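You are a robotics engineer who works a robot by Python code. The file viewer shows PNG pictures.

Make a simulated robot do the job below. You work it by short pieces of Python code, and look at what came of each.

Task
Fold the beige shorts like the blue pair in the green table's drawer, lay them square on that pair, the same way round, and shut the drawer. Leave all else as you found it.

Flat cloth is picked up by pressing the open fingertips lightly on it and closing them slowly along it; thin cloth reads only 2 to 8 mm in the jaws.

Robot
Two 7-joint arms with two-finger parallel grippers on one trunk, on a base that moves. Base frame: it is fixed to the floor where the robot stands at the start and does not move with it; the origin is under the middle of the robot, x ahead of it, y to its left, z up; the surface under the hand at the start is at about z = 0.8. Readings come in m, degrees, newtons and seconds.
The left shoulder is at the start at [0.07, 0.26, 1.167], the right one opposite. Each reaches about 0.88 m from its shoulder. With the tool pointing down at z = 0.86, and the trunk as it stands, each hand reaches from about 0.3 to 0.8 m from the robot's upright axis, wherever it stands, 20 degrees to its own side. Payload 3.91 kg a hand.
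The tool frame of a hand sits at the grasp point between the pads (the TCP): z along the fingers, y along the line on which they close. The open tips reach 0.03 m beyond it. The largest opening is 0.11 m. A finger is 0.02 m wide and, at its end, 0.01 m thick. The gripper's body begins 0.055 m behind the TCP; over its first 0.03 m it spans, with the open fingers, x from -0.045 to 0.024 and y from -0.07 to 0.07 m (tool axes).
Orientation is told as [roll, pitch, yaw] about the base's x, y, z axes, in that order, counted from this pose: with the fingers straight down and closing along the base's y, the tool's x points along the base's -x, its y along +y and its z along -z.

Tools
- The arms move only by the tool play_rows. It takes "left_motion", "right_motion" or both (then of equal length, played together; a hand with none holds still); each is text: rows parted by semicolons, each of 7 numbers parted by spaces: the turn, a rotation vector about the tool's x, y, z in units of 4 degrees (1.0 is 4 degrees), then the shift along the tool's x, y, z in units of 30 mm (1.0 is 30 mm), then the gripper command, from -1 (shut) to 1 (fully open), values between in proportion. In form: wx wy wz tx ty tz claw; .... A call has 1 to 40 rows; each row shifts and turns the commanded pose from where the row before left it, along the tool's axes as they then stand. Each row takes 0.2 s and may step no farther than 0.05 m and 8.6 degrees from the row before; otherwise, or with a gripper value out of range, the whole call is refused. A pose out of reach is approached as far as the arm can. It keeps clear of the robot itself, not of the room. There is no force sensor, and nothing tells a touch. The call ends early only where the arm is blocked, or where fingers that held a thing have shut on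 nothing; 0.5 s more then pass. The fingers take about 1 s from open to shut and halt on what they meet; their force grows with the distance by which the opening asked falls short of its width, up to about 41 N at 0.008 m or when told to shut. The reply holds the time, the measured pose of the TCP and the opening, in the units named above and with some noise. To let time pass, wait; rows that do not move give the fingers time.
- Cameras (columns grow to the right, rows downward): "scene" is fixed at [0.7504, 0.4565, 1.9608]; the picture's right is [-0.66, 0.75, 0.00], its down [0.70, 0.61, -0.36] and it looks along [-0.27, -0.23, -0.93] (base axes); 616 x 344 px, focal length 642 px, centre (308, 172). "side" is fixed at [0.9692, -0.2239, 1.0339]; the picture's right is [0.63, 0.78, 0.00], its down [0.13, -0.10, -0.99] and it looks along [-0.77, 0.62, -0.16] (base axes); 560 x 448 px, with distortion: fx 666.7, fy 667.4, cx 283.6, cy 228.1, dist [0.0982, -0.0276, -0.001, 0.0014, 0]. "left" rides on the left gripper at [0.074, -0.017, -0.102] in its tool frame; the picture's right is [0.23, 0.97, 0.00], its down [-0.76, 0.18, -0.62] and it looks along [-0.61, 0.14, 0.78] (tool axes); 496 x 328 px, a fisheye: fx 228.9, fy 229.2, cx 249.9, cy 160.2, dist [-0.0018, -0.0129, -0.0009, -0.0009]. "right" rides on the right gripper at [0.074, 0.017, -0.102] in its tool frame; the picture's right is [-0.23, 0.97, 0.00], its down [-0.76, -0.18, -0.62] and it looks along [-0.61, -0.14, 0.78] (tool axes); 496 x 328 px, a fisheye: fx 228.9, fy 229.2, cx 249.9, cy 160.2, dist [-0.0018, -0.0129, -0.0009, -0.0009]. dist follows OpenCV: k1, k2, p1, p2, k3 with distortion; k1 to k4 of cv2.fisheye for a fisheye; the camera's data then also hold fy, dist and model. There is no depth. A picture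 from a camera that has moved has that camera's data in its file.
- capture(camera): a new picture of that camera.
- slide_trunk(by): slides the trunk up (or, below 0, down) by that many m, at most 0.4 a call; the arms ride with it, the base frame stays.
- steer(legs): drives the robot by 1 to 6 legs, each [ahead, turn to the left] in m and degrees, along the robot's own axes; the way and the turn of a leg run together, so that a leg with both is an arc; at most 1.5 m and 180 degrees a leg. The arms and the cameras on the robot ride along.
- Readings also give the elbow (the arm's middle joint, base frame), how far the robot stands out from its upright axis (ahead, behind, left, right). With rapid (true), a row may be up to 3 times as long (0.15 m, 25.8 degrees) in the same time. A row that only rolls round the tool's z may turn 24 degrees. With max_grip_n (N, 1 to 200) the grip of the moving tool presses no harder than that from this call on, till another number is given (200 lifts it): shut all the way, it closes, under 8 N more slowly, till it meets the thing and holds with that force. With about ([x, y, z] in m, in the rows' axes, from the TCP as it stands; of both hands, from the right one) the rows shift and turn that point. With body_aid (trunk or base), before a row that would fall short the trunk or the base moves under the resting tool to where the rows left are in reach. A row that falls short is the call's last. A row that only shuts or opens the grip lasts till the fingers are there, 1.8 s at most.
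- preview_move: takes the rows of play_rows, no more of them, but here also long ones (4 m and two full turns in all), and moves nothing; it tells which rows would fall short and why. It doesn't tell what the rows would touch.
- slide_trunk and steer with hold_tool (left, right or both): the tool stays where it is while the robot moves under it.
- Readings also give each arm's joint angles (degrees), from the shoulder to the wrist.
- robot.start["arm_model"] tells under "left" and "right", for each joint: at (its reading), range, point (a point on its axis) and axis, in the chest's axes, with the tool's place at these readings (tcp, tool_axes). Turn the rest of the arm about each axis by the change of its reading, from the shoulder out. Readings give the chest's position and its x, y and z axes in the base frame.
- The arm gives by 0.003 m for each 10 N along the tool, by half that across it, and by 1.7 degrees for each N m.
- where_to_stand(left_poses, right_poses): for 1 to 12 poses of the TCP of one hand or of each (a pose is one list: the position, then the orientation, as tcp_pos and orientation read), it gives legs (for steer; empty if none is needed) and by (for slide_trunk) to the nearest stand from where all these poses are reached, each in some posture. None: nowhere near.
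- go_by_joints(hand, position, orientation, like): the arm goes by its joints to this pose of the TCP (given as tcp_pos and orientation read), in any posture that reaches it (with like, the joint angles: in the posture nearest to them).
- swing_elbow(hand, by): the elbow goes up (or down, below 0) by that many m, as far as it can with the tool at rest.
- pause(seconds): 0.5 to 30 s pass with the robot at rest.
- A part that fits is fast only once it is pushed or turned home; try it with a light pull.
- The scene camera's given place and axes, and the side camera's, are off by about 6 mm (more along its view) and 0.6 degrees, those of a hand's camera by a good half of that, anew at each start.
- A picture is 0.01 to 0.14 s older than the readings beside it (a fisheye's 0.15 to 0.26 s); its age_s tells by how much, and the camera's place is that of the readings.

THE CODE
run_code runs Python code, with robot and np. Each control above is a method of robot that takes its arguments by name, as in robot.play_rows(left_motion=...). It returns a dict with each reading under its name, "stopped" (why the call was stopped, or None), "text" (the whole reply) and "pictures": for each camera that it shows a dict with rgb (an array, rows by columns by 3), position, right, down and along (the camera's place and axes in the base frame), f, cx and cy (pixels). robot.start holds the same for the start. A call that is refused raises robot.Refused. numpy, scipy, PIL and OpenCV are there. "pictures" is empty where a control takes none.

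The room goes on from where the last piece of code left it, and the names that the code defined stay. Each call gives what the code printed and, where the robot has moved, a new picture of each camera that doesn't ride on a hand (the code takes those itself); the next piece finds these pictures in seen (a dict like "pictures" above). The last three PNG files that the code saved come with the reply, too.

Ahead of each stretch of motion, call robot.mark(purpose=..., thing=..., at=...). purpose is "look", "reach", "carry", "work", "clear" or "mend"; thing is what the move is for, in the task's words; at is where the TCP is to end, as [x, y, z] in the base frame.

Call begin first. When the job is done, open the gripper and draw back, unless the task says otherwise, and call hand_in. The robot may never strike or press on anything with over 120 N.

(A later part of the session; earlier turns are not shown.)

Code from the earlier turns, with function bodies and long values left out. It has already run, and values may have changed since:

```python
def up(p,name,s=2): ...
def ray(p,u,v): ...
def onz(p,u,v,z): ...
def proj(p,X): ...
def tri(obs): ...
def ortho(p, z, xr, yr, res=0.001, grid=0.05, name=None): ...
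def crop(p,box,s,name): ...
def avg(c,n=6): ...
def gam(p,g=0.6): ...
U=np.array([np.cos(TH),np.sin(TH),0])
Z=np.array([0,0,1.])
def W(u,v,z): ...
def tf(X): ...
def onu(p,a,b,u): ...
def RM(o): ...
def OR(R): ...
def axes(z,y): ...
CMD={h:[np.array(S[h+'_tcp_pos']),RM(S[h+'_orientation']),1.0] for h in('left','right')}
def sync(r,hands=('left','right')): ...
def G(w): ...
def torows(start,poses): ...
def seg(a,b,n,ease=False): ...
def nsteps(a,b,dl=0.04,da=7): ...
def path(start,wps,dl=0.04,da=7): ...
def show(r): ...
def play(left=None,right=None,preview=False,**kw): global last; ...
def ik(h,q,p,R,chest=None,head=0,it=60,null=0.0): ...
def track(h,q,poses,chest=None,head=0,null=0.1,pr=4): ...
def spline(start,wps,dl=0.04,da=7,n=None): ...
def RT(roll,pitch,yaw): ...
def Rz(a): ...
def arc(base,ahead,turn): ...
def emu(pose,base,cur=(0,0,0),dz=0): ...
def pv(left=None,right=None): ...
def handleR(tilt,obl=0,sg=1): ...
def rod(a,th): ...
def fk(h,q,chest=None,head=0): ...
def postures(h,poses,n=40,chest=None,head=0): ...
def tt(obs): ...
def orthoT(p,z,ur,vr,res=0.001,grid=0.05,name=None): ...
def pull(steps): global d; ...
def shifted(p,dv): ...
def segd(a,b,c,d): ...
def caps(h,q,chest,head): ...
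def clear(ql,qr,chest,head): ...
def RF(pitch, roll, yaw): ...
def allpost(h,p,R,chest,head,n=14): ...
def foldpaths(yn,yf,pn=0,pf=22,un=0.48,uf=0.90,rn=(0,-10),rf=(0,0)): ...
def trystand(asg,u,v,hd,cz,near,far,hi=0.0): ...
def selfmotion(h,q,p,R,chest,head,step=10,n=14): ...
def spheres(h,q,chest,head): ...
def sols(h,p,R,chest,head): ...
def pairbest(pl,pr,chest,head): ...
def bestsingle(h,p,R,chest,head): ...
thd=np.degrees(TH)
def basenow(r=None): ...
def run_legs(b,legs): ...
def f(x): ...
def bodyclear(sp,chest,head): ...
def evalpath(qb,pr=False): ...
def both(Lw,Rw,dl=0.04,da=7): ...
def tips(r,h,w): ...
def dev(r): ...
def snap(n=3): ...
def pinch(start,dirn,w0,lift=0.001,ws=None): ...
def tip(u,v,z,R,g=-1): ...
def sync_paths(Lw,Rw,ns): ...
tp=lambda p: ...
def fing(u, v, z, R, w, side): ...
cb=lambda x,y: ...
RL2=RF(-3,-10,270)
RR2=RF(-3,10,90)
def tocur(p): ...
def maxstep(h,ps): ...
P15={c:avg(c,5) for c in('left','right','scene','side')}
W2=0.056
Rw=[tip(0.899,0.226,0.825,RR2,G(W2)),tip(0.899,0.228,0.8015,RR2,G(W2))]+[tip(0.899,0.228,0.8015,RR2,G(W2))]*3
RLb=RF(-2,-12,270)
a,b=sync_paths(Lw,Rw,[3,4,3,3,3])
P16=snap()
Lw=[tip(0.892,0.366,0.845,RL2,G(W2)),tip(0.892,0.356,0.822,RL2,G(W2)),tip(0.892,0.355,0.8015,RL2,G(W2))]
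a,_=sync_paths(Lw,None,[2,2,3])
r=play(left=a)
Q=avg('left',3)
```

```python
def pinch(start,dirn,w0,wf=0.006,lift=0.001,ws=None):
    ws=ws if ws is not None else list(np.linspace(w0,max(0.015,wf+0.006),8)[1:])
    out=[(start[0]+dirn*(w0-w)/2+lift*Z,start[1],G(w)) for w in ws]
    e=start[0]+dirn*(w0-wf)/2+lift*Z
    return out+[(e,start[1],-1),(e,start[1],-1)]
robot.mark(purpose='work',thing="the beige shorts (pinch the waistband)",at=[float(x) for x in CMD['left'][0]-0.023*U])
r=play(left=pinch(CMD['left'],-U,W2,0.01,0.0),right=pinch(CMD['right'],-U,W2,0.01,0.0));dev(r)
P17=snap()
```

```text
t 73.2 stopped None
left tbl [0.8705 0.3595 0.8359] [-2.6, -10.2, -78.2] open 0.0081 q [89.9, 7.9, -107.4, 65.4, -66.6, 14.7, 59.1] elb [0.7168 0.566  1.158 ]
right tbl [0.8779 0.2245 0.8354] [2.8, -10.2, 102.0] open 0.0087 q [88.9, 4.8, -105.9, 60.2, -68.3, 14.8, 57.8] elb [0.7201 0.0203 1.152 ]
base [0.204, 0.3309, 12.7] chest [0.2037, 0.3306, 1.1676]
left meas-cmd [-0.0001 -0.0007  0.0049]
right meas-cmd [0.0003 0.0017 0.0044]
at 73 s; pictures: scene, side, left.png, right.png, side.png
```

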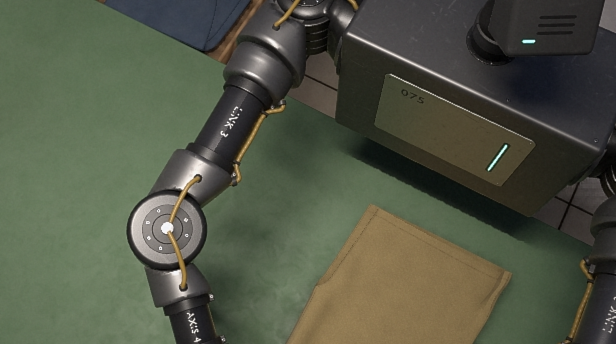

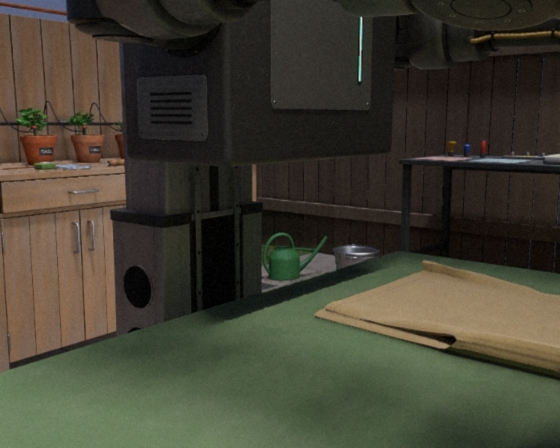

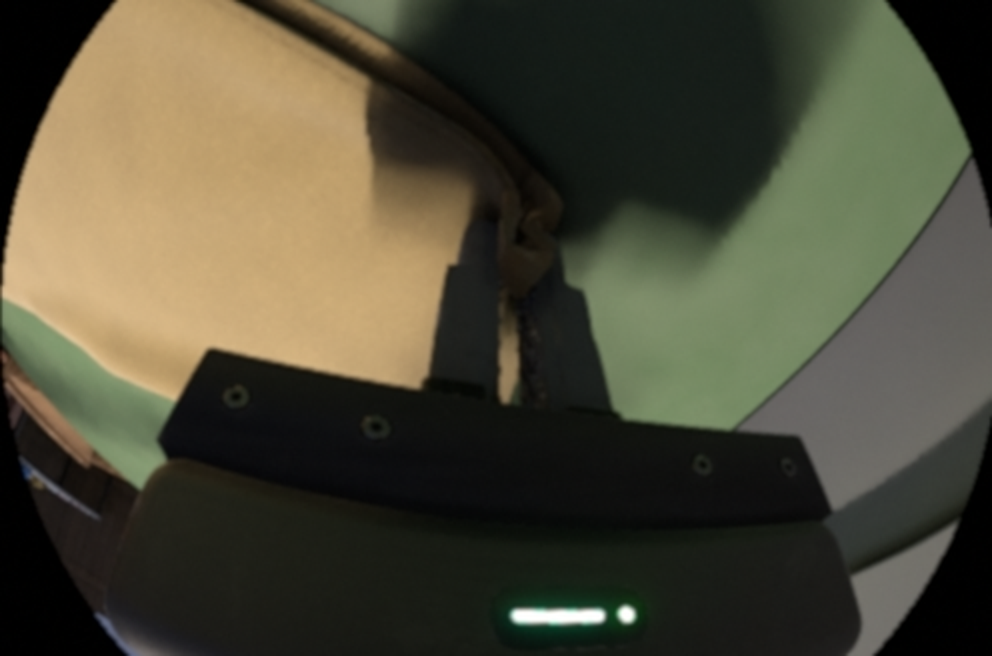

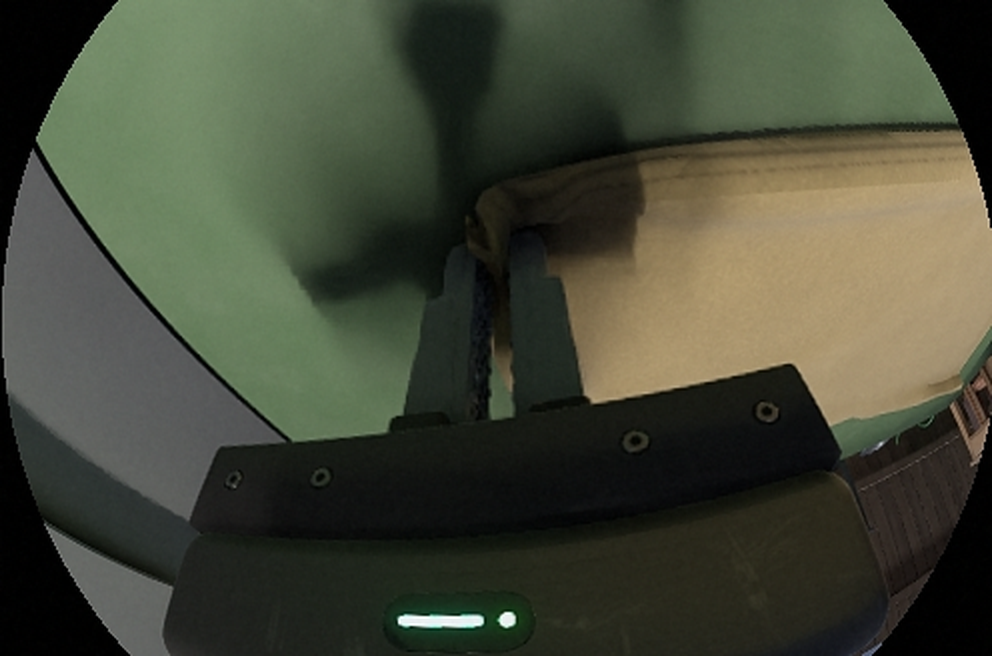

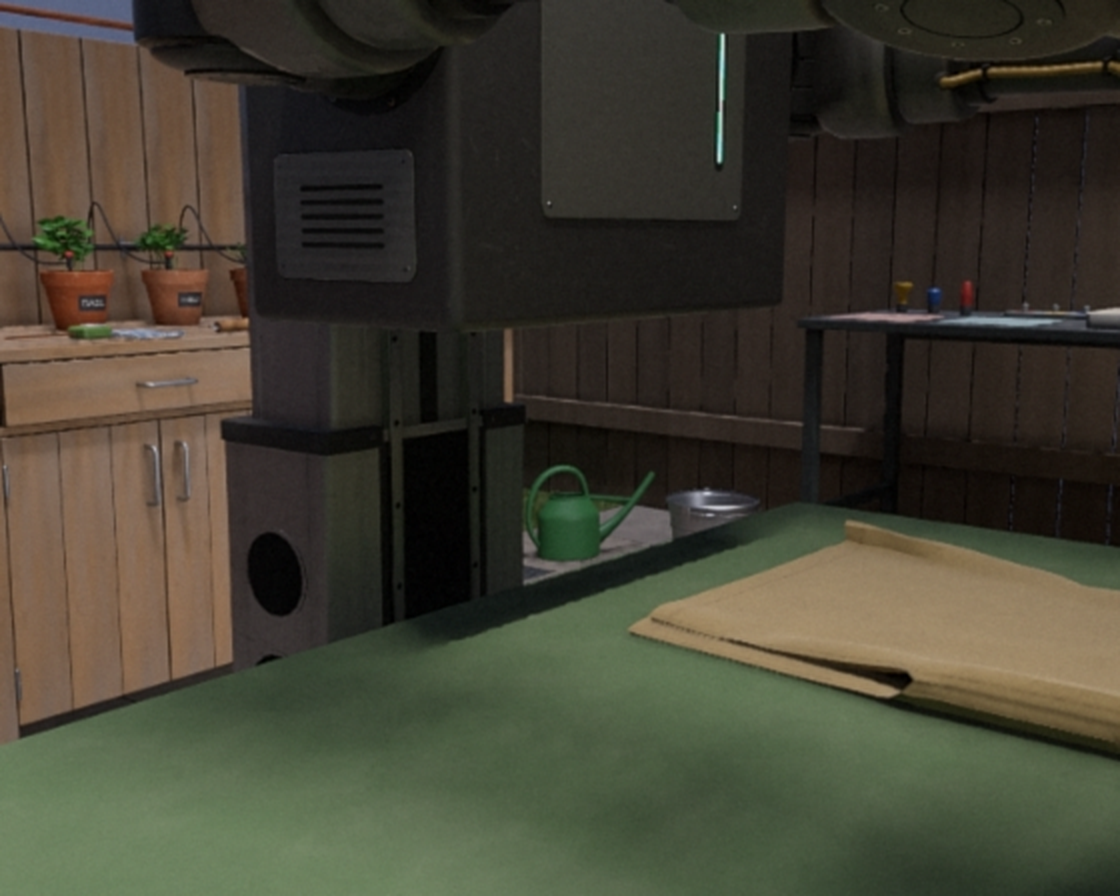

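```python
tL=tf(tp(CMD['left']));tR=tf(tp(CMD['right']));print(tL,tR)
def wp(du,z,pi,dv=0,sk=0):
    return tip(tL[0]+du+sk,tL[1]+dv,z,RF(pi,-10,270)),tip(tR[0]+du-sk,tR[1]+dv,z,RF(pi,10,90))
K=[wp(-0.018,0.86,-3),wp(-0.065,0.935,-1,-0.001,0.001),wp(-0.125,0.975,0,-0.003,0.003)]
a,b=sync_paths([k[0] for k in K],[k[1] for k in K],[4,4,3]);print(pv(left=a,right=b))
robot.mark(purpose='work',thing="the beige shorts (fold the waist down over the legs)",at=[float(x) for x in b[-1][0]-0.21*U])
r=play(left=a,right=b);dev(r)
P18=snap()
```

```text
[0.869  0.355  0.8015] [0.876  0.228  0.8015]
every row is in reach
t 76.5 stopped None
left tbl [0.7461 0.3577 1.0056] [-0.1, -9.9, -78.1] open 0.0076 q [110.1, 18.5, -98.4, 109.3, -71.5, 17.0, 93.3] elb [0.6853 0.634  1.288 ]
right tbl [0.7479 0.2209 1.0048] [0.0, -9.8, 102.3] open 0.0073 q [110.6, 16.6, -99.4, 108.2, -70.3, 17.1, 94.6] elb [ 0.6905 -0.0562  1.292 ]
base [0.204, 0.3309, 12.7] chest [0.2053, 0.3309, 1.1659]
left meas-cmd [-0.0009  0.0005  0.0011]
right meas-cmd [-0.0001  0.0011  0.0003]
at 77 s; pictures: scene, side, left.png, right.png, side.png
```

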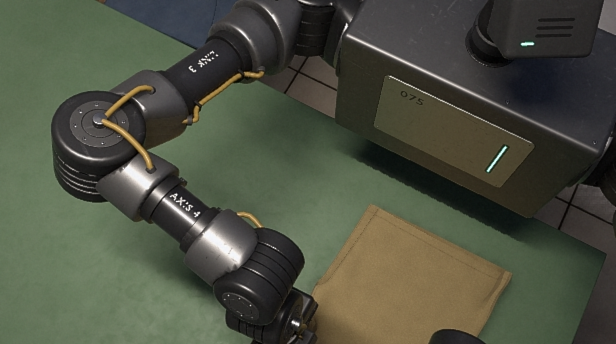

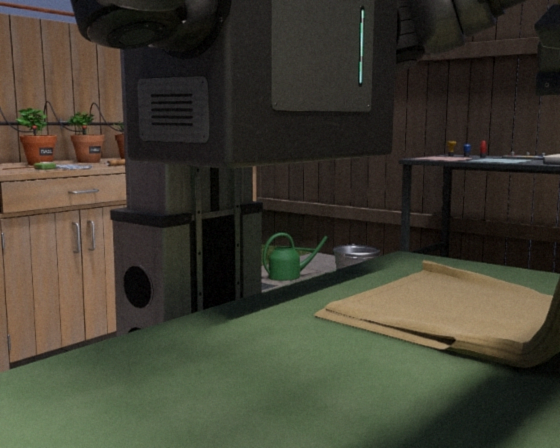

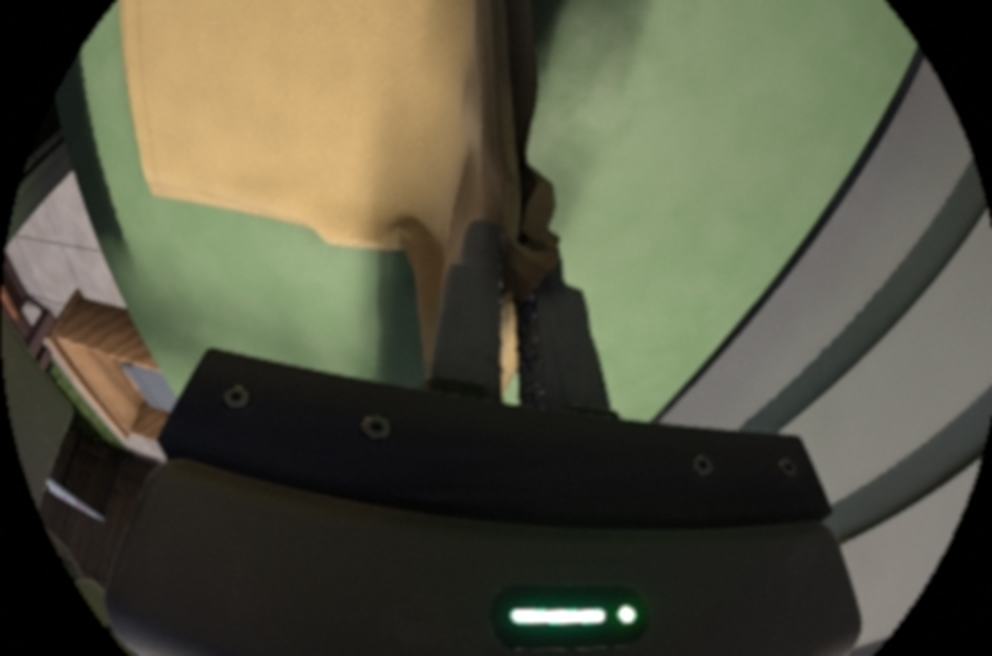

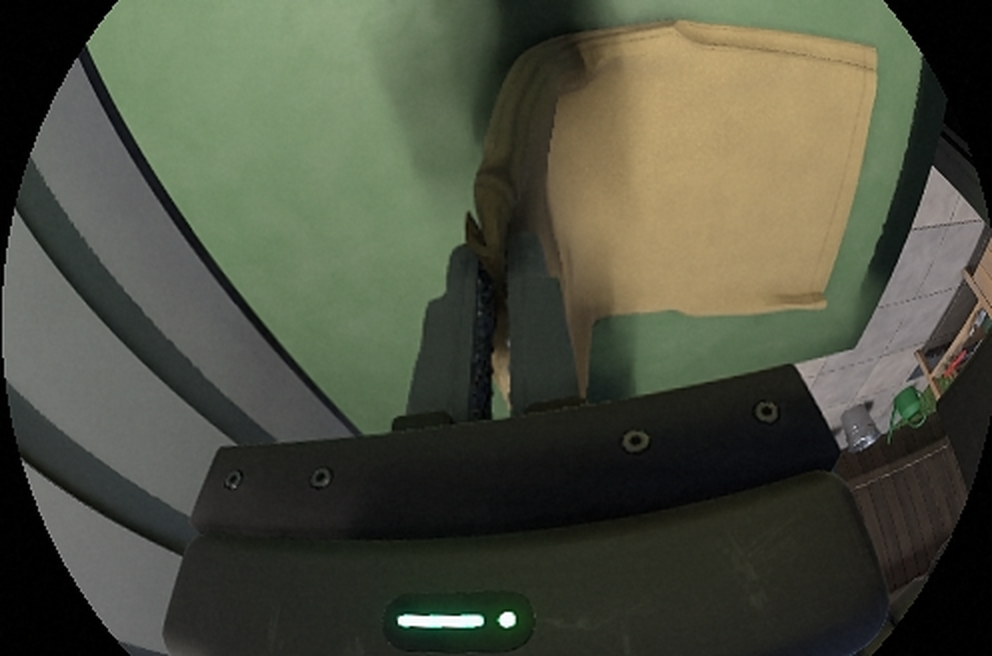

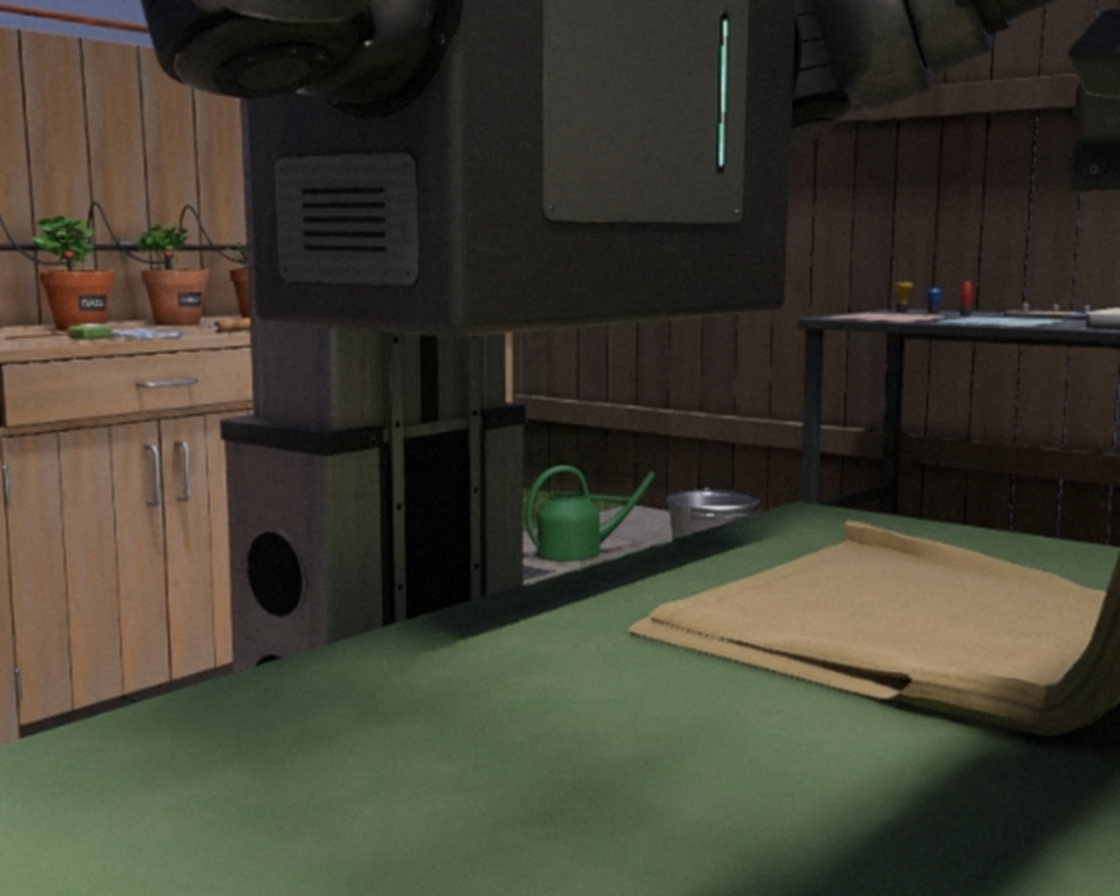

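```python
r=robot.steer(legs=[[-0.21,0.0]]);show(r);last=r;sync(r)
print(tf([*r['robot x, y, heading'][:2],0]),r['robot x, y, heading'][2]-thd)
P19=snap()
```

```text
t 78.6 stopped None
left tbl [0.529  0.3577 1.0063] [0.1, -9.9, -77.9] open 0.0076 q [110.0, 18.6, -98.4, 109.5, -71.4, 16.9, 93.4] elb [0.4695 0.634  1.288 ]
right tbl [0.5319 0.2209 1.0059] [-0.2, -9.8, 102.5] open 0.0073 q [110.6, 16.6, -99.4, 108.2, -70.3, 17.1, 94.5] elb [ 0.4769 -0.0557  1.292 ]
base [-0.0034, 0.2834, 12.7] chest [-0.0062, 0.2845, 1.166]
[0.0558 0.2779 0.    ] 0.6632427784222159
at 79 s; pictures: scene, side, left.png, right.png, side.png
```

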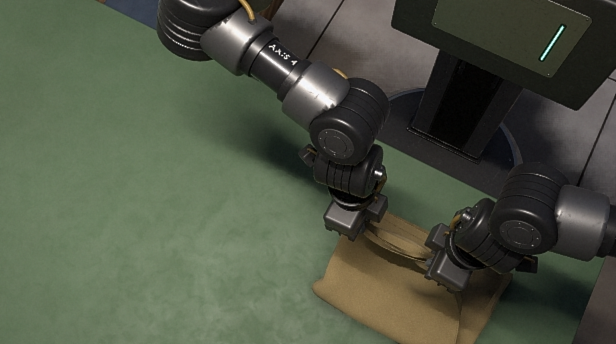

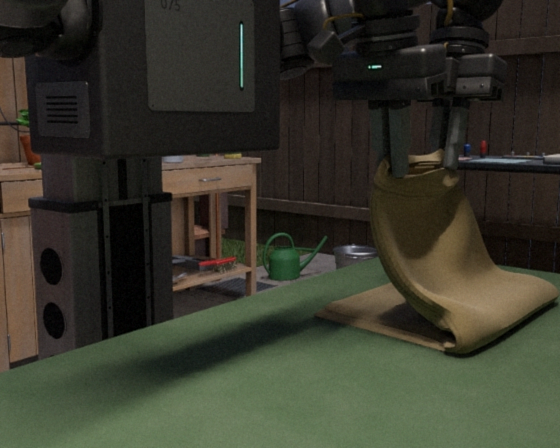

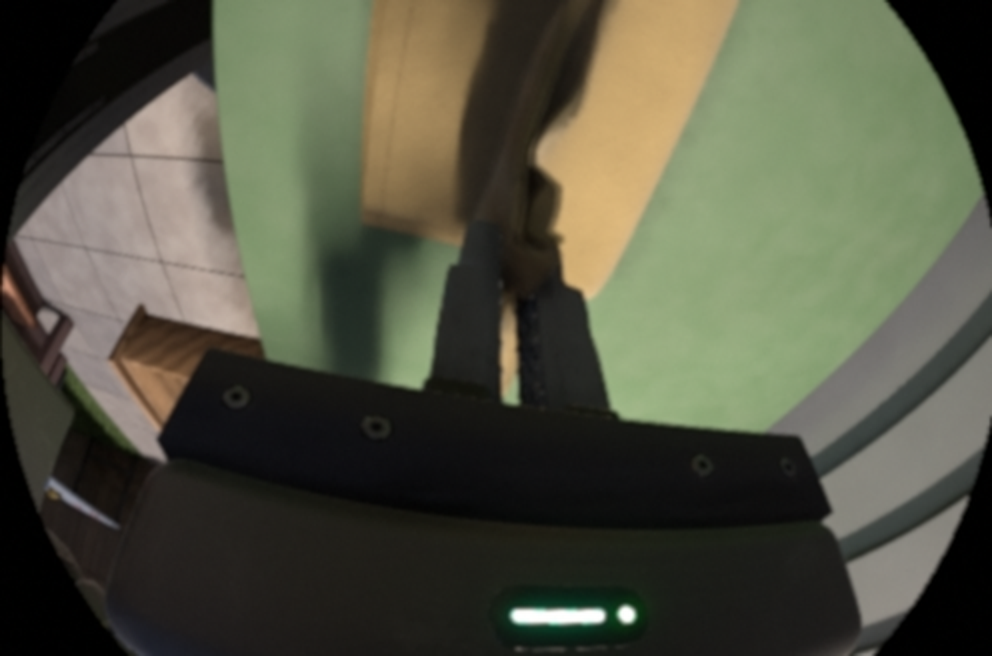

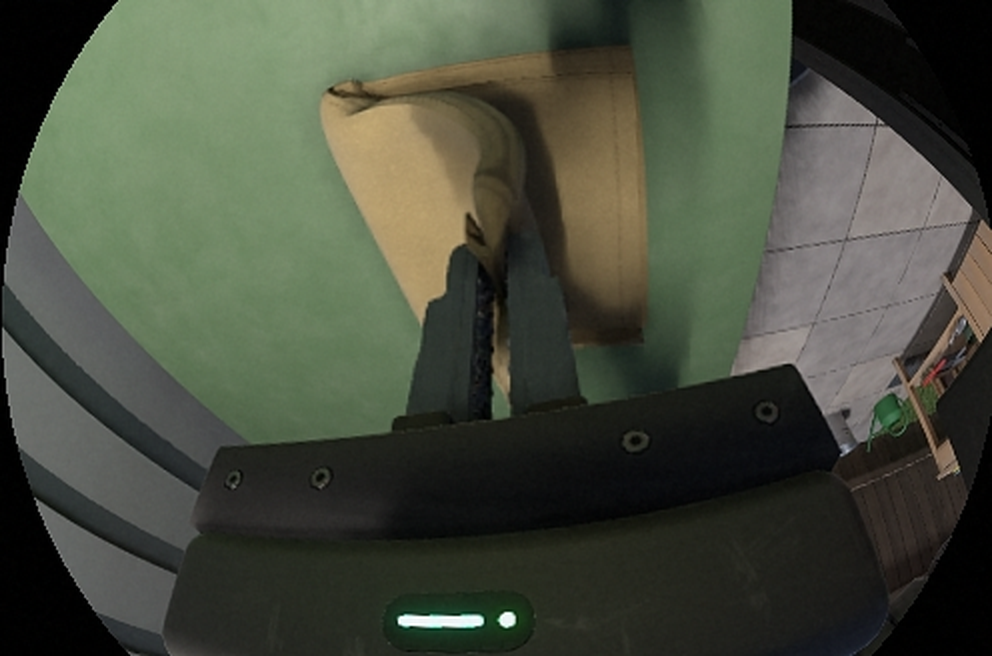

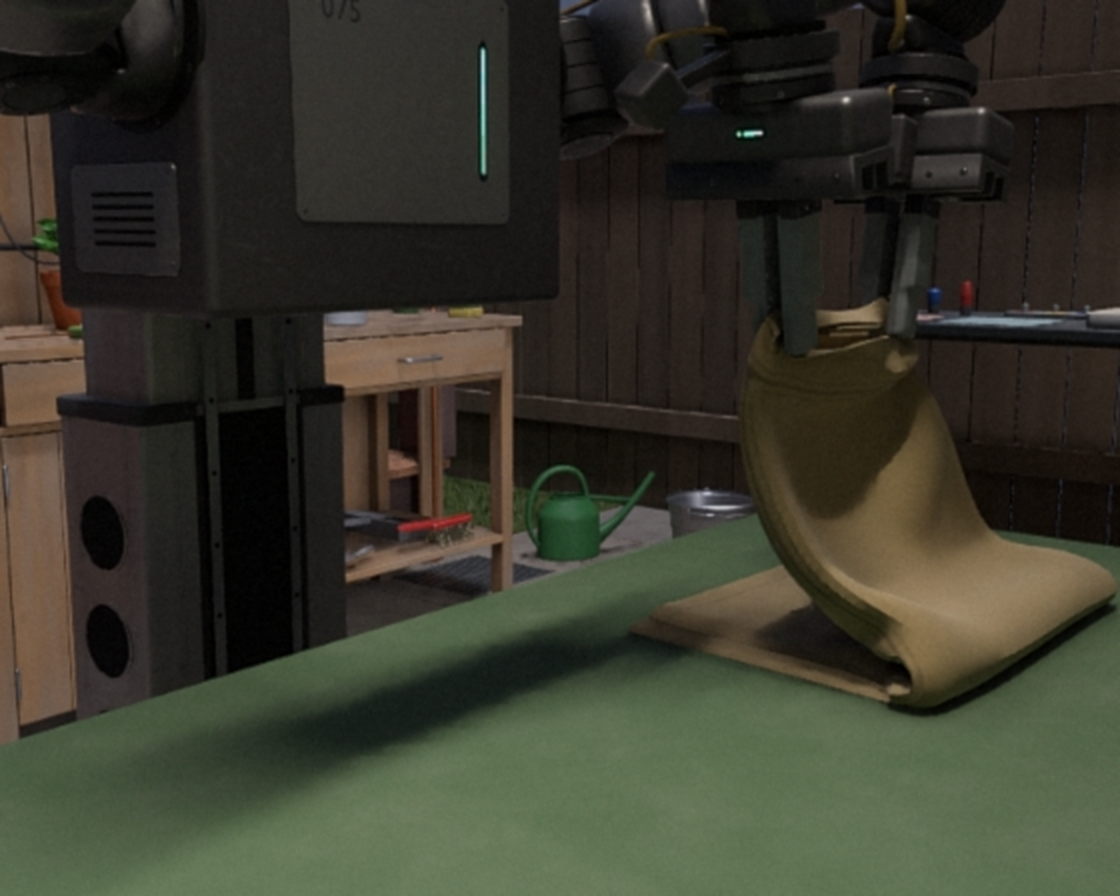

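```python
P19s=avg('scene',5)
orthoT(P19s,0.815,(0.33,0.78),(0.1,0.58),0.0005,0.02,'a.png')
orthoT(P19['right'],0.815,(0.33,0.78),(0.1,0.58),0.0005,0.02,'b.png')
orthoT(P19['left'],0.815,(0.33,0.78),(0.1,0.58),0.0005,0.02,'c.png');
```

```text
at 79 s; pictures: a.png, b.png, c.png
```

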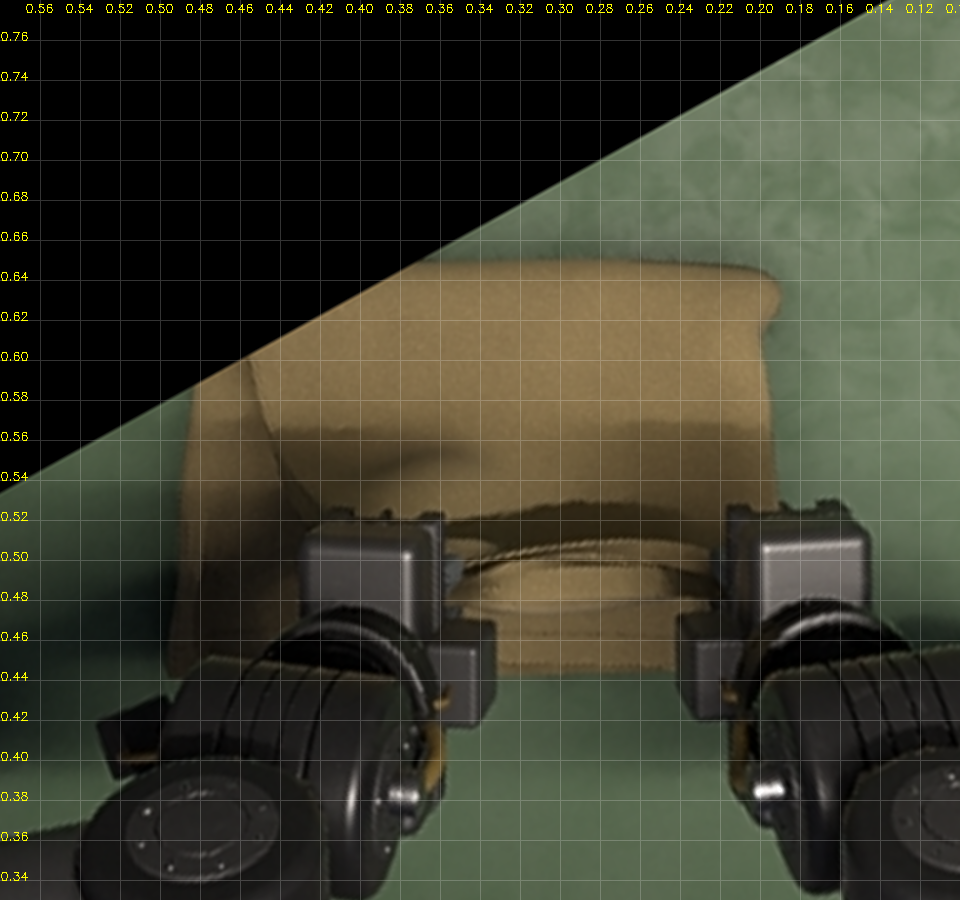

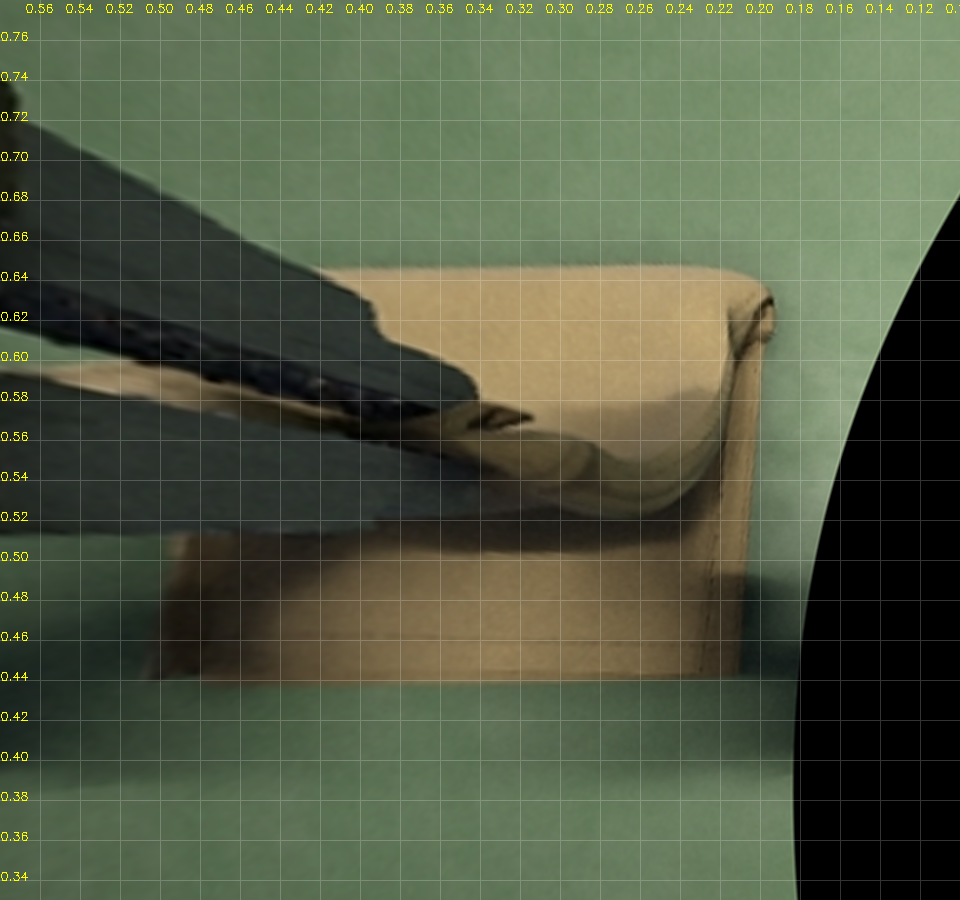

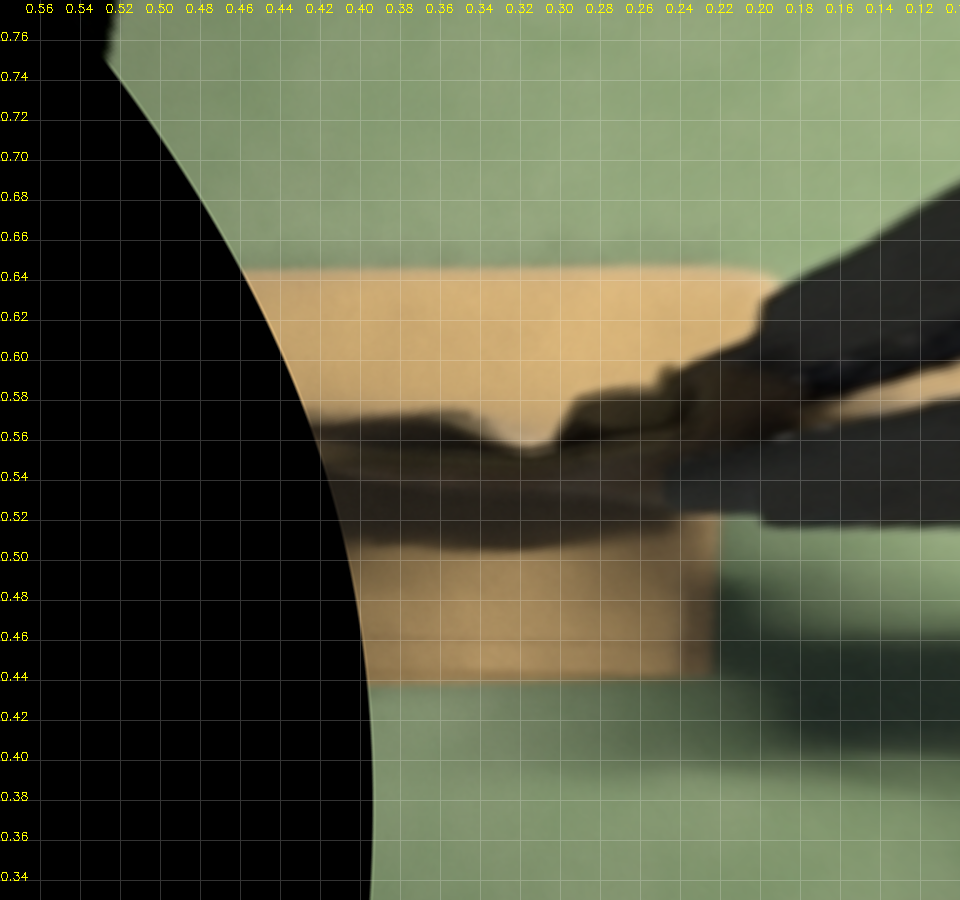

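```python
def wq(uR,z,pi,dv,g=-1,roll=10):
    return tip(uR+0.006,0.355+dv,z,RF(pi,-roll,270),g),tip(uR,0.228+dv,z,RF(pi,roll,90),g)
K=[wq(0.485,0.935,0,-0.004),wq(0.435,0.868,2,-0.006),wq(0.413,0.818,4,-0.008)]
a,b=sync_paths([k[0] for k in K],[k[1] for k in K],[3,4,5]);print(pv(left=a,right=b))
robot.mark(purpose='work',thing="the beige shorts (lay the waist on the legs)",at=[float(x) for x in b[-1][0]])
r=play(left=a,right=b);dev(r)
P20=snap()
orthoT(avg('scene',4),0.815,(0.30,0.72),(0.1,0.58),0.0005,0.02,'left.png');
```

```text
every row is in reach
t 82.2 stopped None
left tbl [0.4184 0.3519 0.8478] [3.7, -10.0, -78.3] open 0.0076 q [94.3, 12.8, -110.1, 130.3, -64.7, -16.4, 113.3] elb [0.4977 0.5984 1.184 ]
right tbl [0.4121 0.2154 0.8477] [-3.7, -10.0, 102.2] open 0.0076 q [92.7, 12.0, -108.1, 131.5, -67.6, -17.3, 116.7] elb [ 0.5033 -0.0276  1.175 ]
base [-0.0034, 0.2834, 12.7] chest [-0.0046, 0.2847, 1.1668]
left meas-cmd [ 0.0015 -0.0003  0.0003]
right meas-cmd [0.0012 0.0006 0.0002]
at 82 s; pictures: scene, side, right.png, side.png, left.png
```

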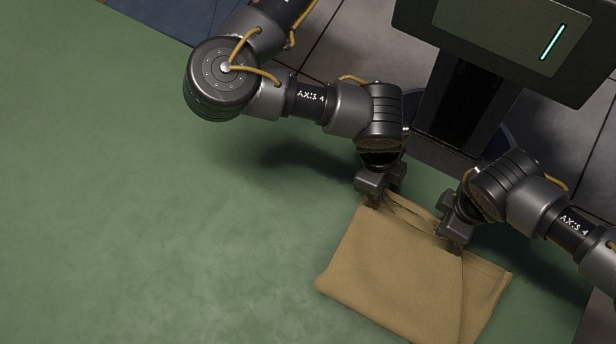

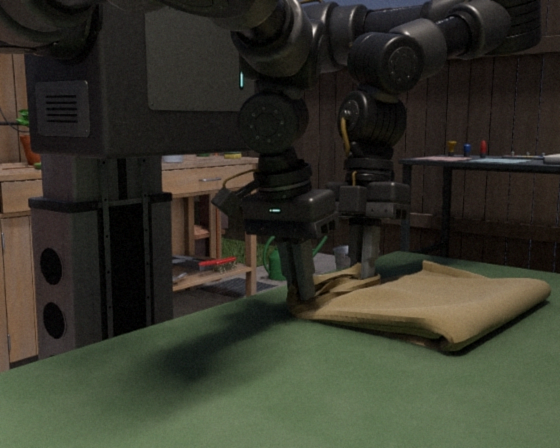

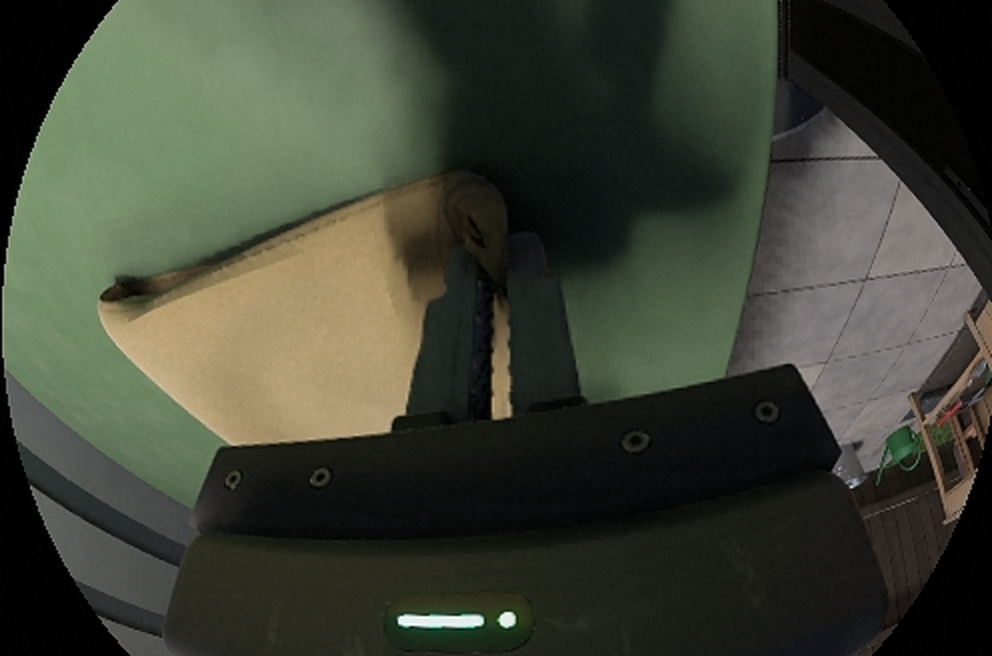

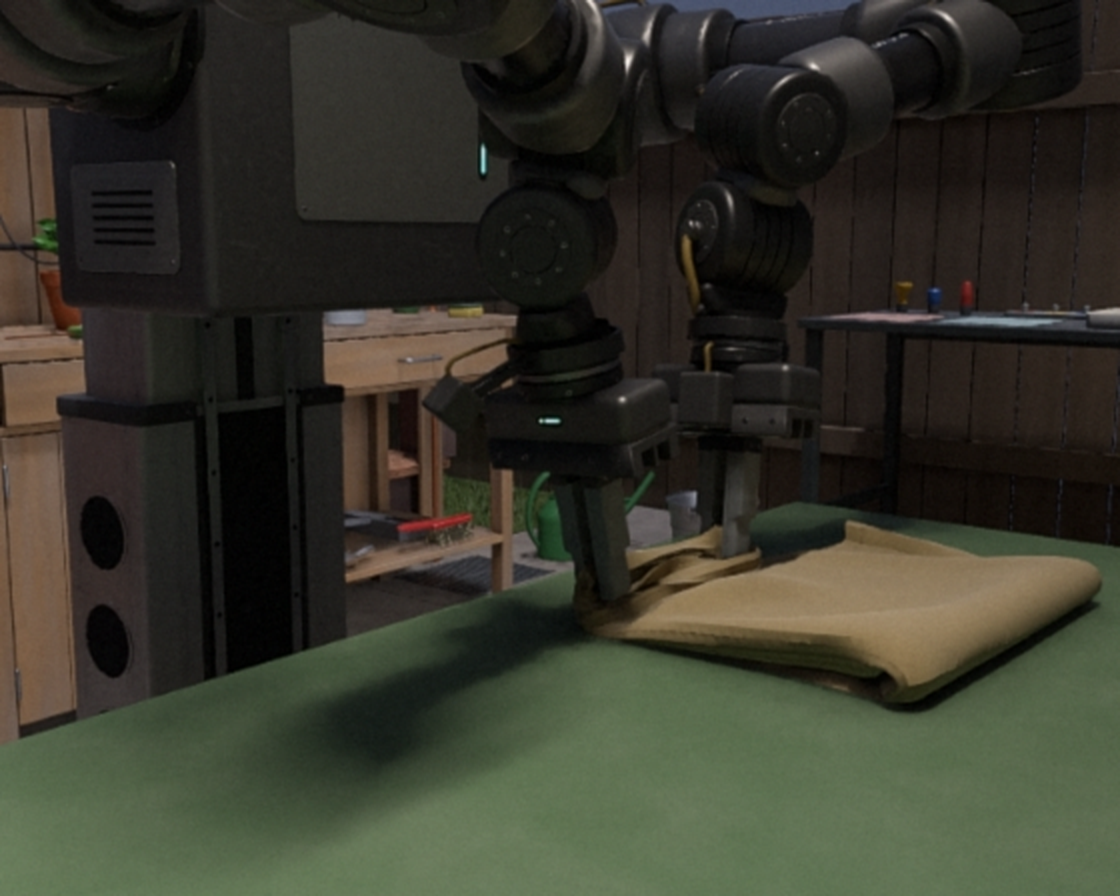

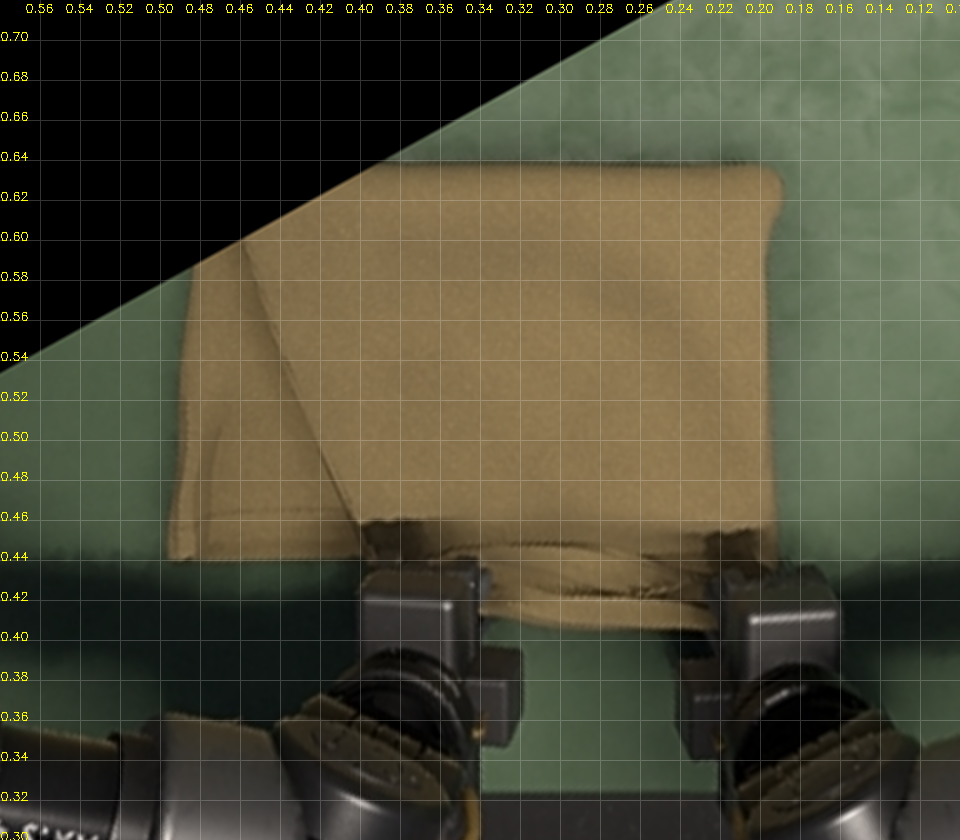

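```python
K=[wq(0.413,0.821,2,-0.008,G(0.03)),wq(0.415,0.825,-2,-0.008,G(0.055)),wq(0.416,0.828,-6,-0.008,G(0.07))]
a,b=sync_paths([k[0] for k in K],[k[1] for k in K],[2,2,1])
robot.mark(purpose='clear',thing="the beige shorts (let go of the waistband)",at=[float(x) for x in b[-1][0]])
r=play(left=a,right=b);dev(r)
P21=snap()
```

```text
t 83.7 stopped None
left tbl [0.427  0.3518 0.8562] [-6.1, -9.8, -78.1] open 0.0697 q [94.4, 15.8, -107.7, 123.3, -62.8, -2.1, 104.3] elb [0.4937 0.6176 1.186 ]
right tbl [0.4209 0.2142 0.8564] [6.2, -10.1, 101.9] open 0.0697 q [92.6, 16.1, -105.4, 124.8, -65.0, -3.4, 106.7] elb [ 0.4989 -0.0532  1.176 ]
base [-0.0034, 0.2834, 12.7] chest [-0.004, 0.2849, 1.1667]
left meas-cmd [ 0.0019 -0.0004 -0.0012]
right meas-cmd [ 0.0018 -0.0006 -0.001 ]
at 84 s; pictures: scene, side, left.png, right.png, side.png
```

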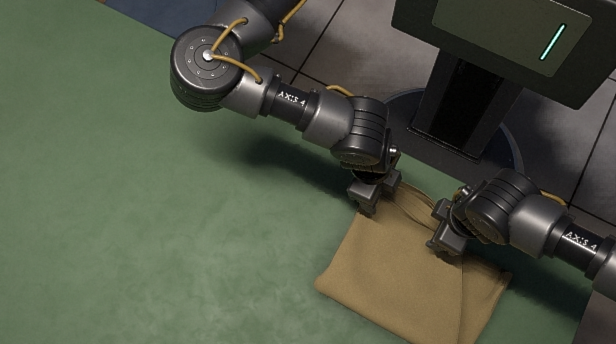

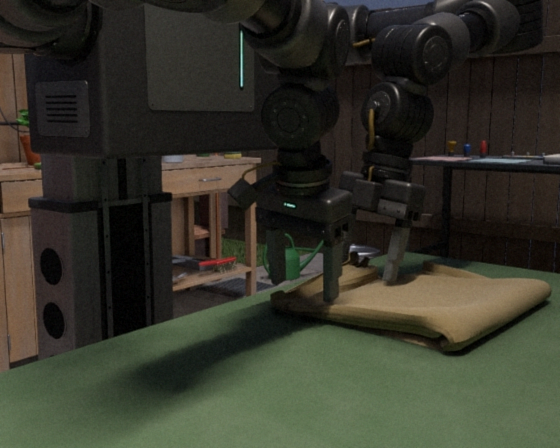

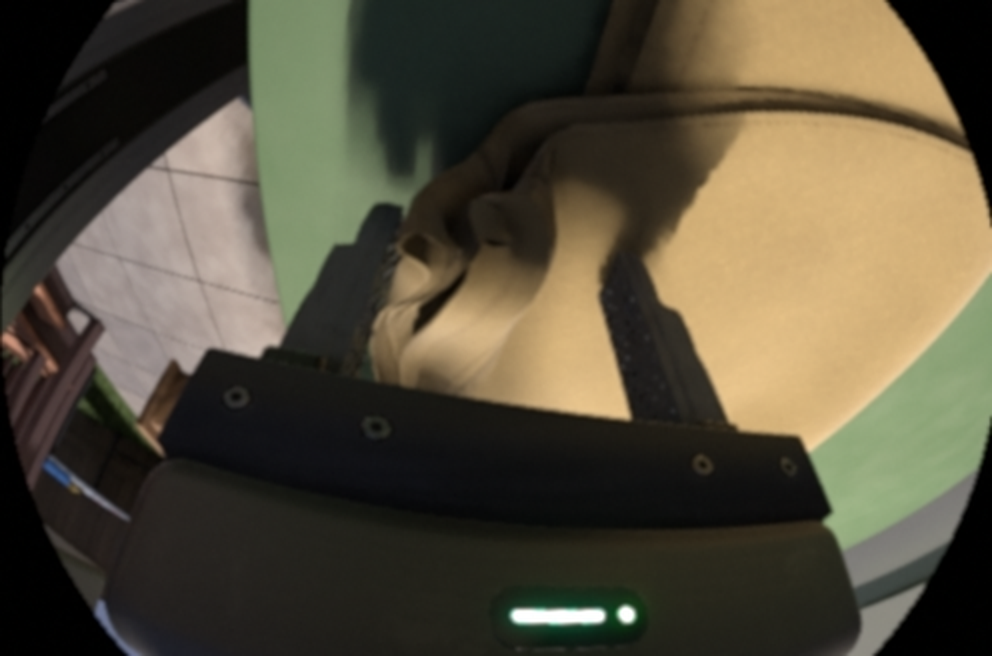

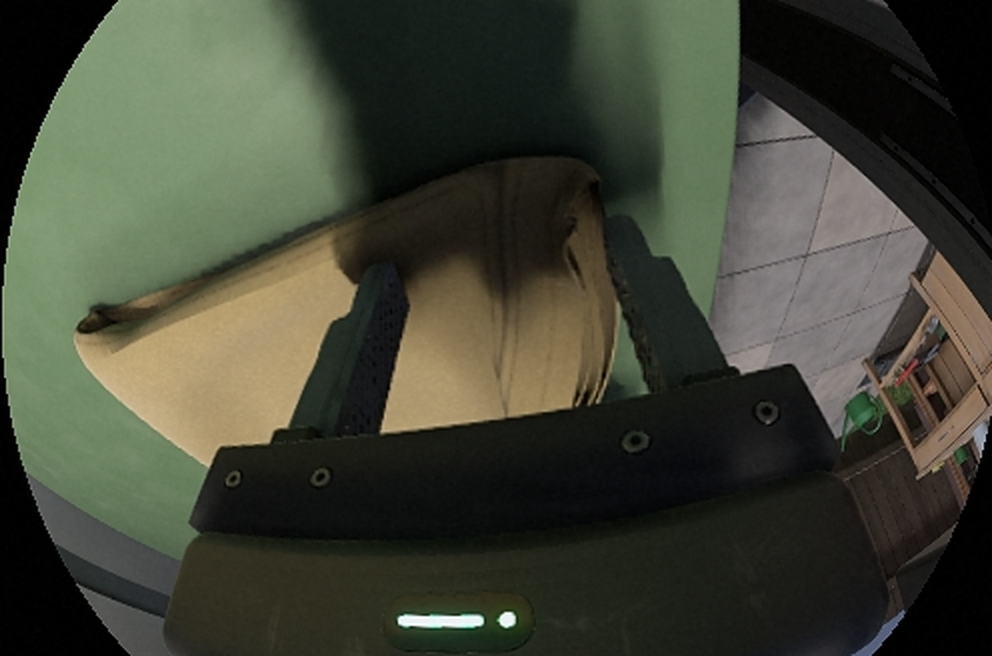

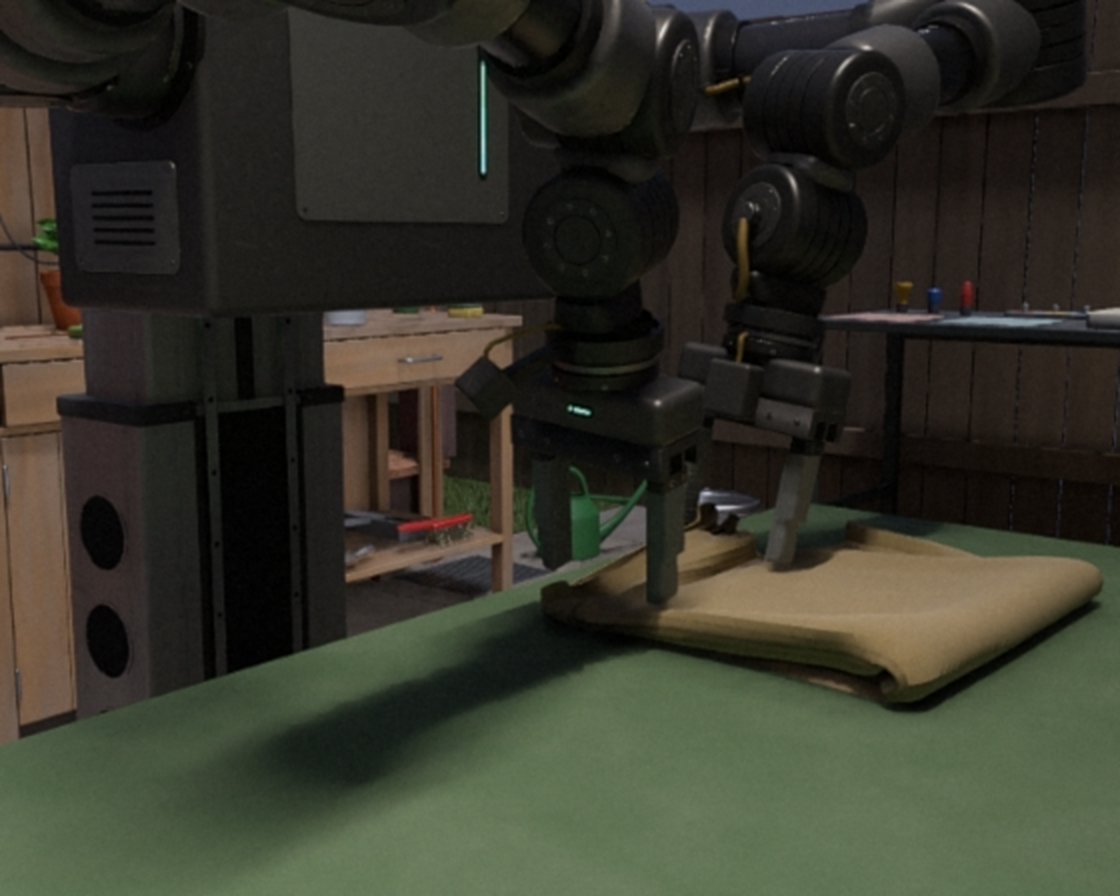

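```python
def fingU(u,v,z,R,w):
    y=R[:,1]*np.sign(R[:,1]@U)
    return (W(u,v,z)-0.03*R[:,2]-y*w/2,R,G(w))
for h in('left','right'):
    y=CMD[h][1][:,1]*np.sign(CMD[h][1][:,1]@U);print(tf(tp(CMD[h])+0.035*y))
RRh=RF(-10,10,90)
Rw=[fingU(0.45,0.224,0.810,RRh,0.07)]*4
Lw=[fingU(0.452,0.348,0.823,RF(-14,-10,270),0.07),fingU(0.42,0.352,0.819,RF(-23,-10,270),0.07),fingU(0.39,0.354,0.8155,RF(-28,-10,270),0.07),fingU(0.362,0.354,0.8145,RF(-30,-10,270),0.07)]
a,b=sync_paths(Lw,Rw,[3,3,3,3]);print(pv(left=a,right=b))
robot.mark(purpose='work',thing="the beige shorts (smooth the waistband flat)",at=[float(x) for x in a[-1][0]])
r=play(left=a,right=b);dev(r)
P22=snap()
```

```text
[0.4568 0.3464 0.8244]
[0.4508 0.2206 0.8244]
every row is in reach
t 86.8 stopped None
left tbl [0.348  0.3615 0.858 ] [-29.8, -10.1, -78.0] open 0.07 q [89.4, 18.1, -106.6, 123.0, -60.1, 17.5, 101.7] elb [0.4907 0.6326 1.154 ]
right tbl [0.422  0.2177 0.8449] [10.3, -10.1, 102.1] open 0.0697 q [90.7, 16.0, -105.6, 120.4, -64.2, 0.6, 102.2] elb [ 0.4999 -0.0534  1.163 ]
base [-0.0034, 0.2834, 12.7] chest [-0.0045, 0.2847, 1.1668]
left meas-cmd [ 0.0013 -0.0001  0.0007]
right meas-cmd [ 0.0013 -0.0001 -0.0002]
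at 88 s; pictures: scene, side, left.png, right.png, side.png
```

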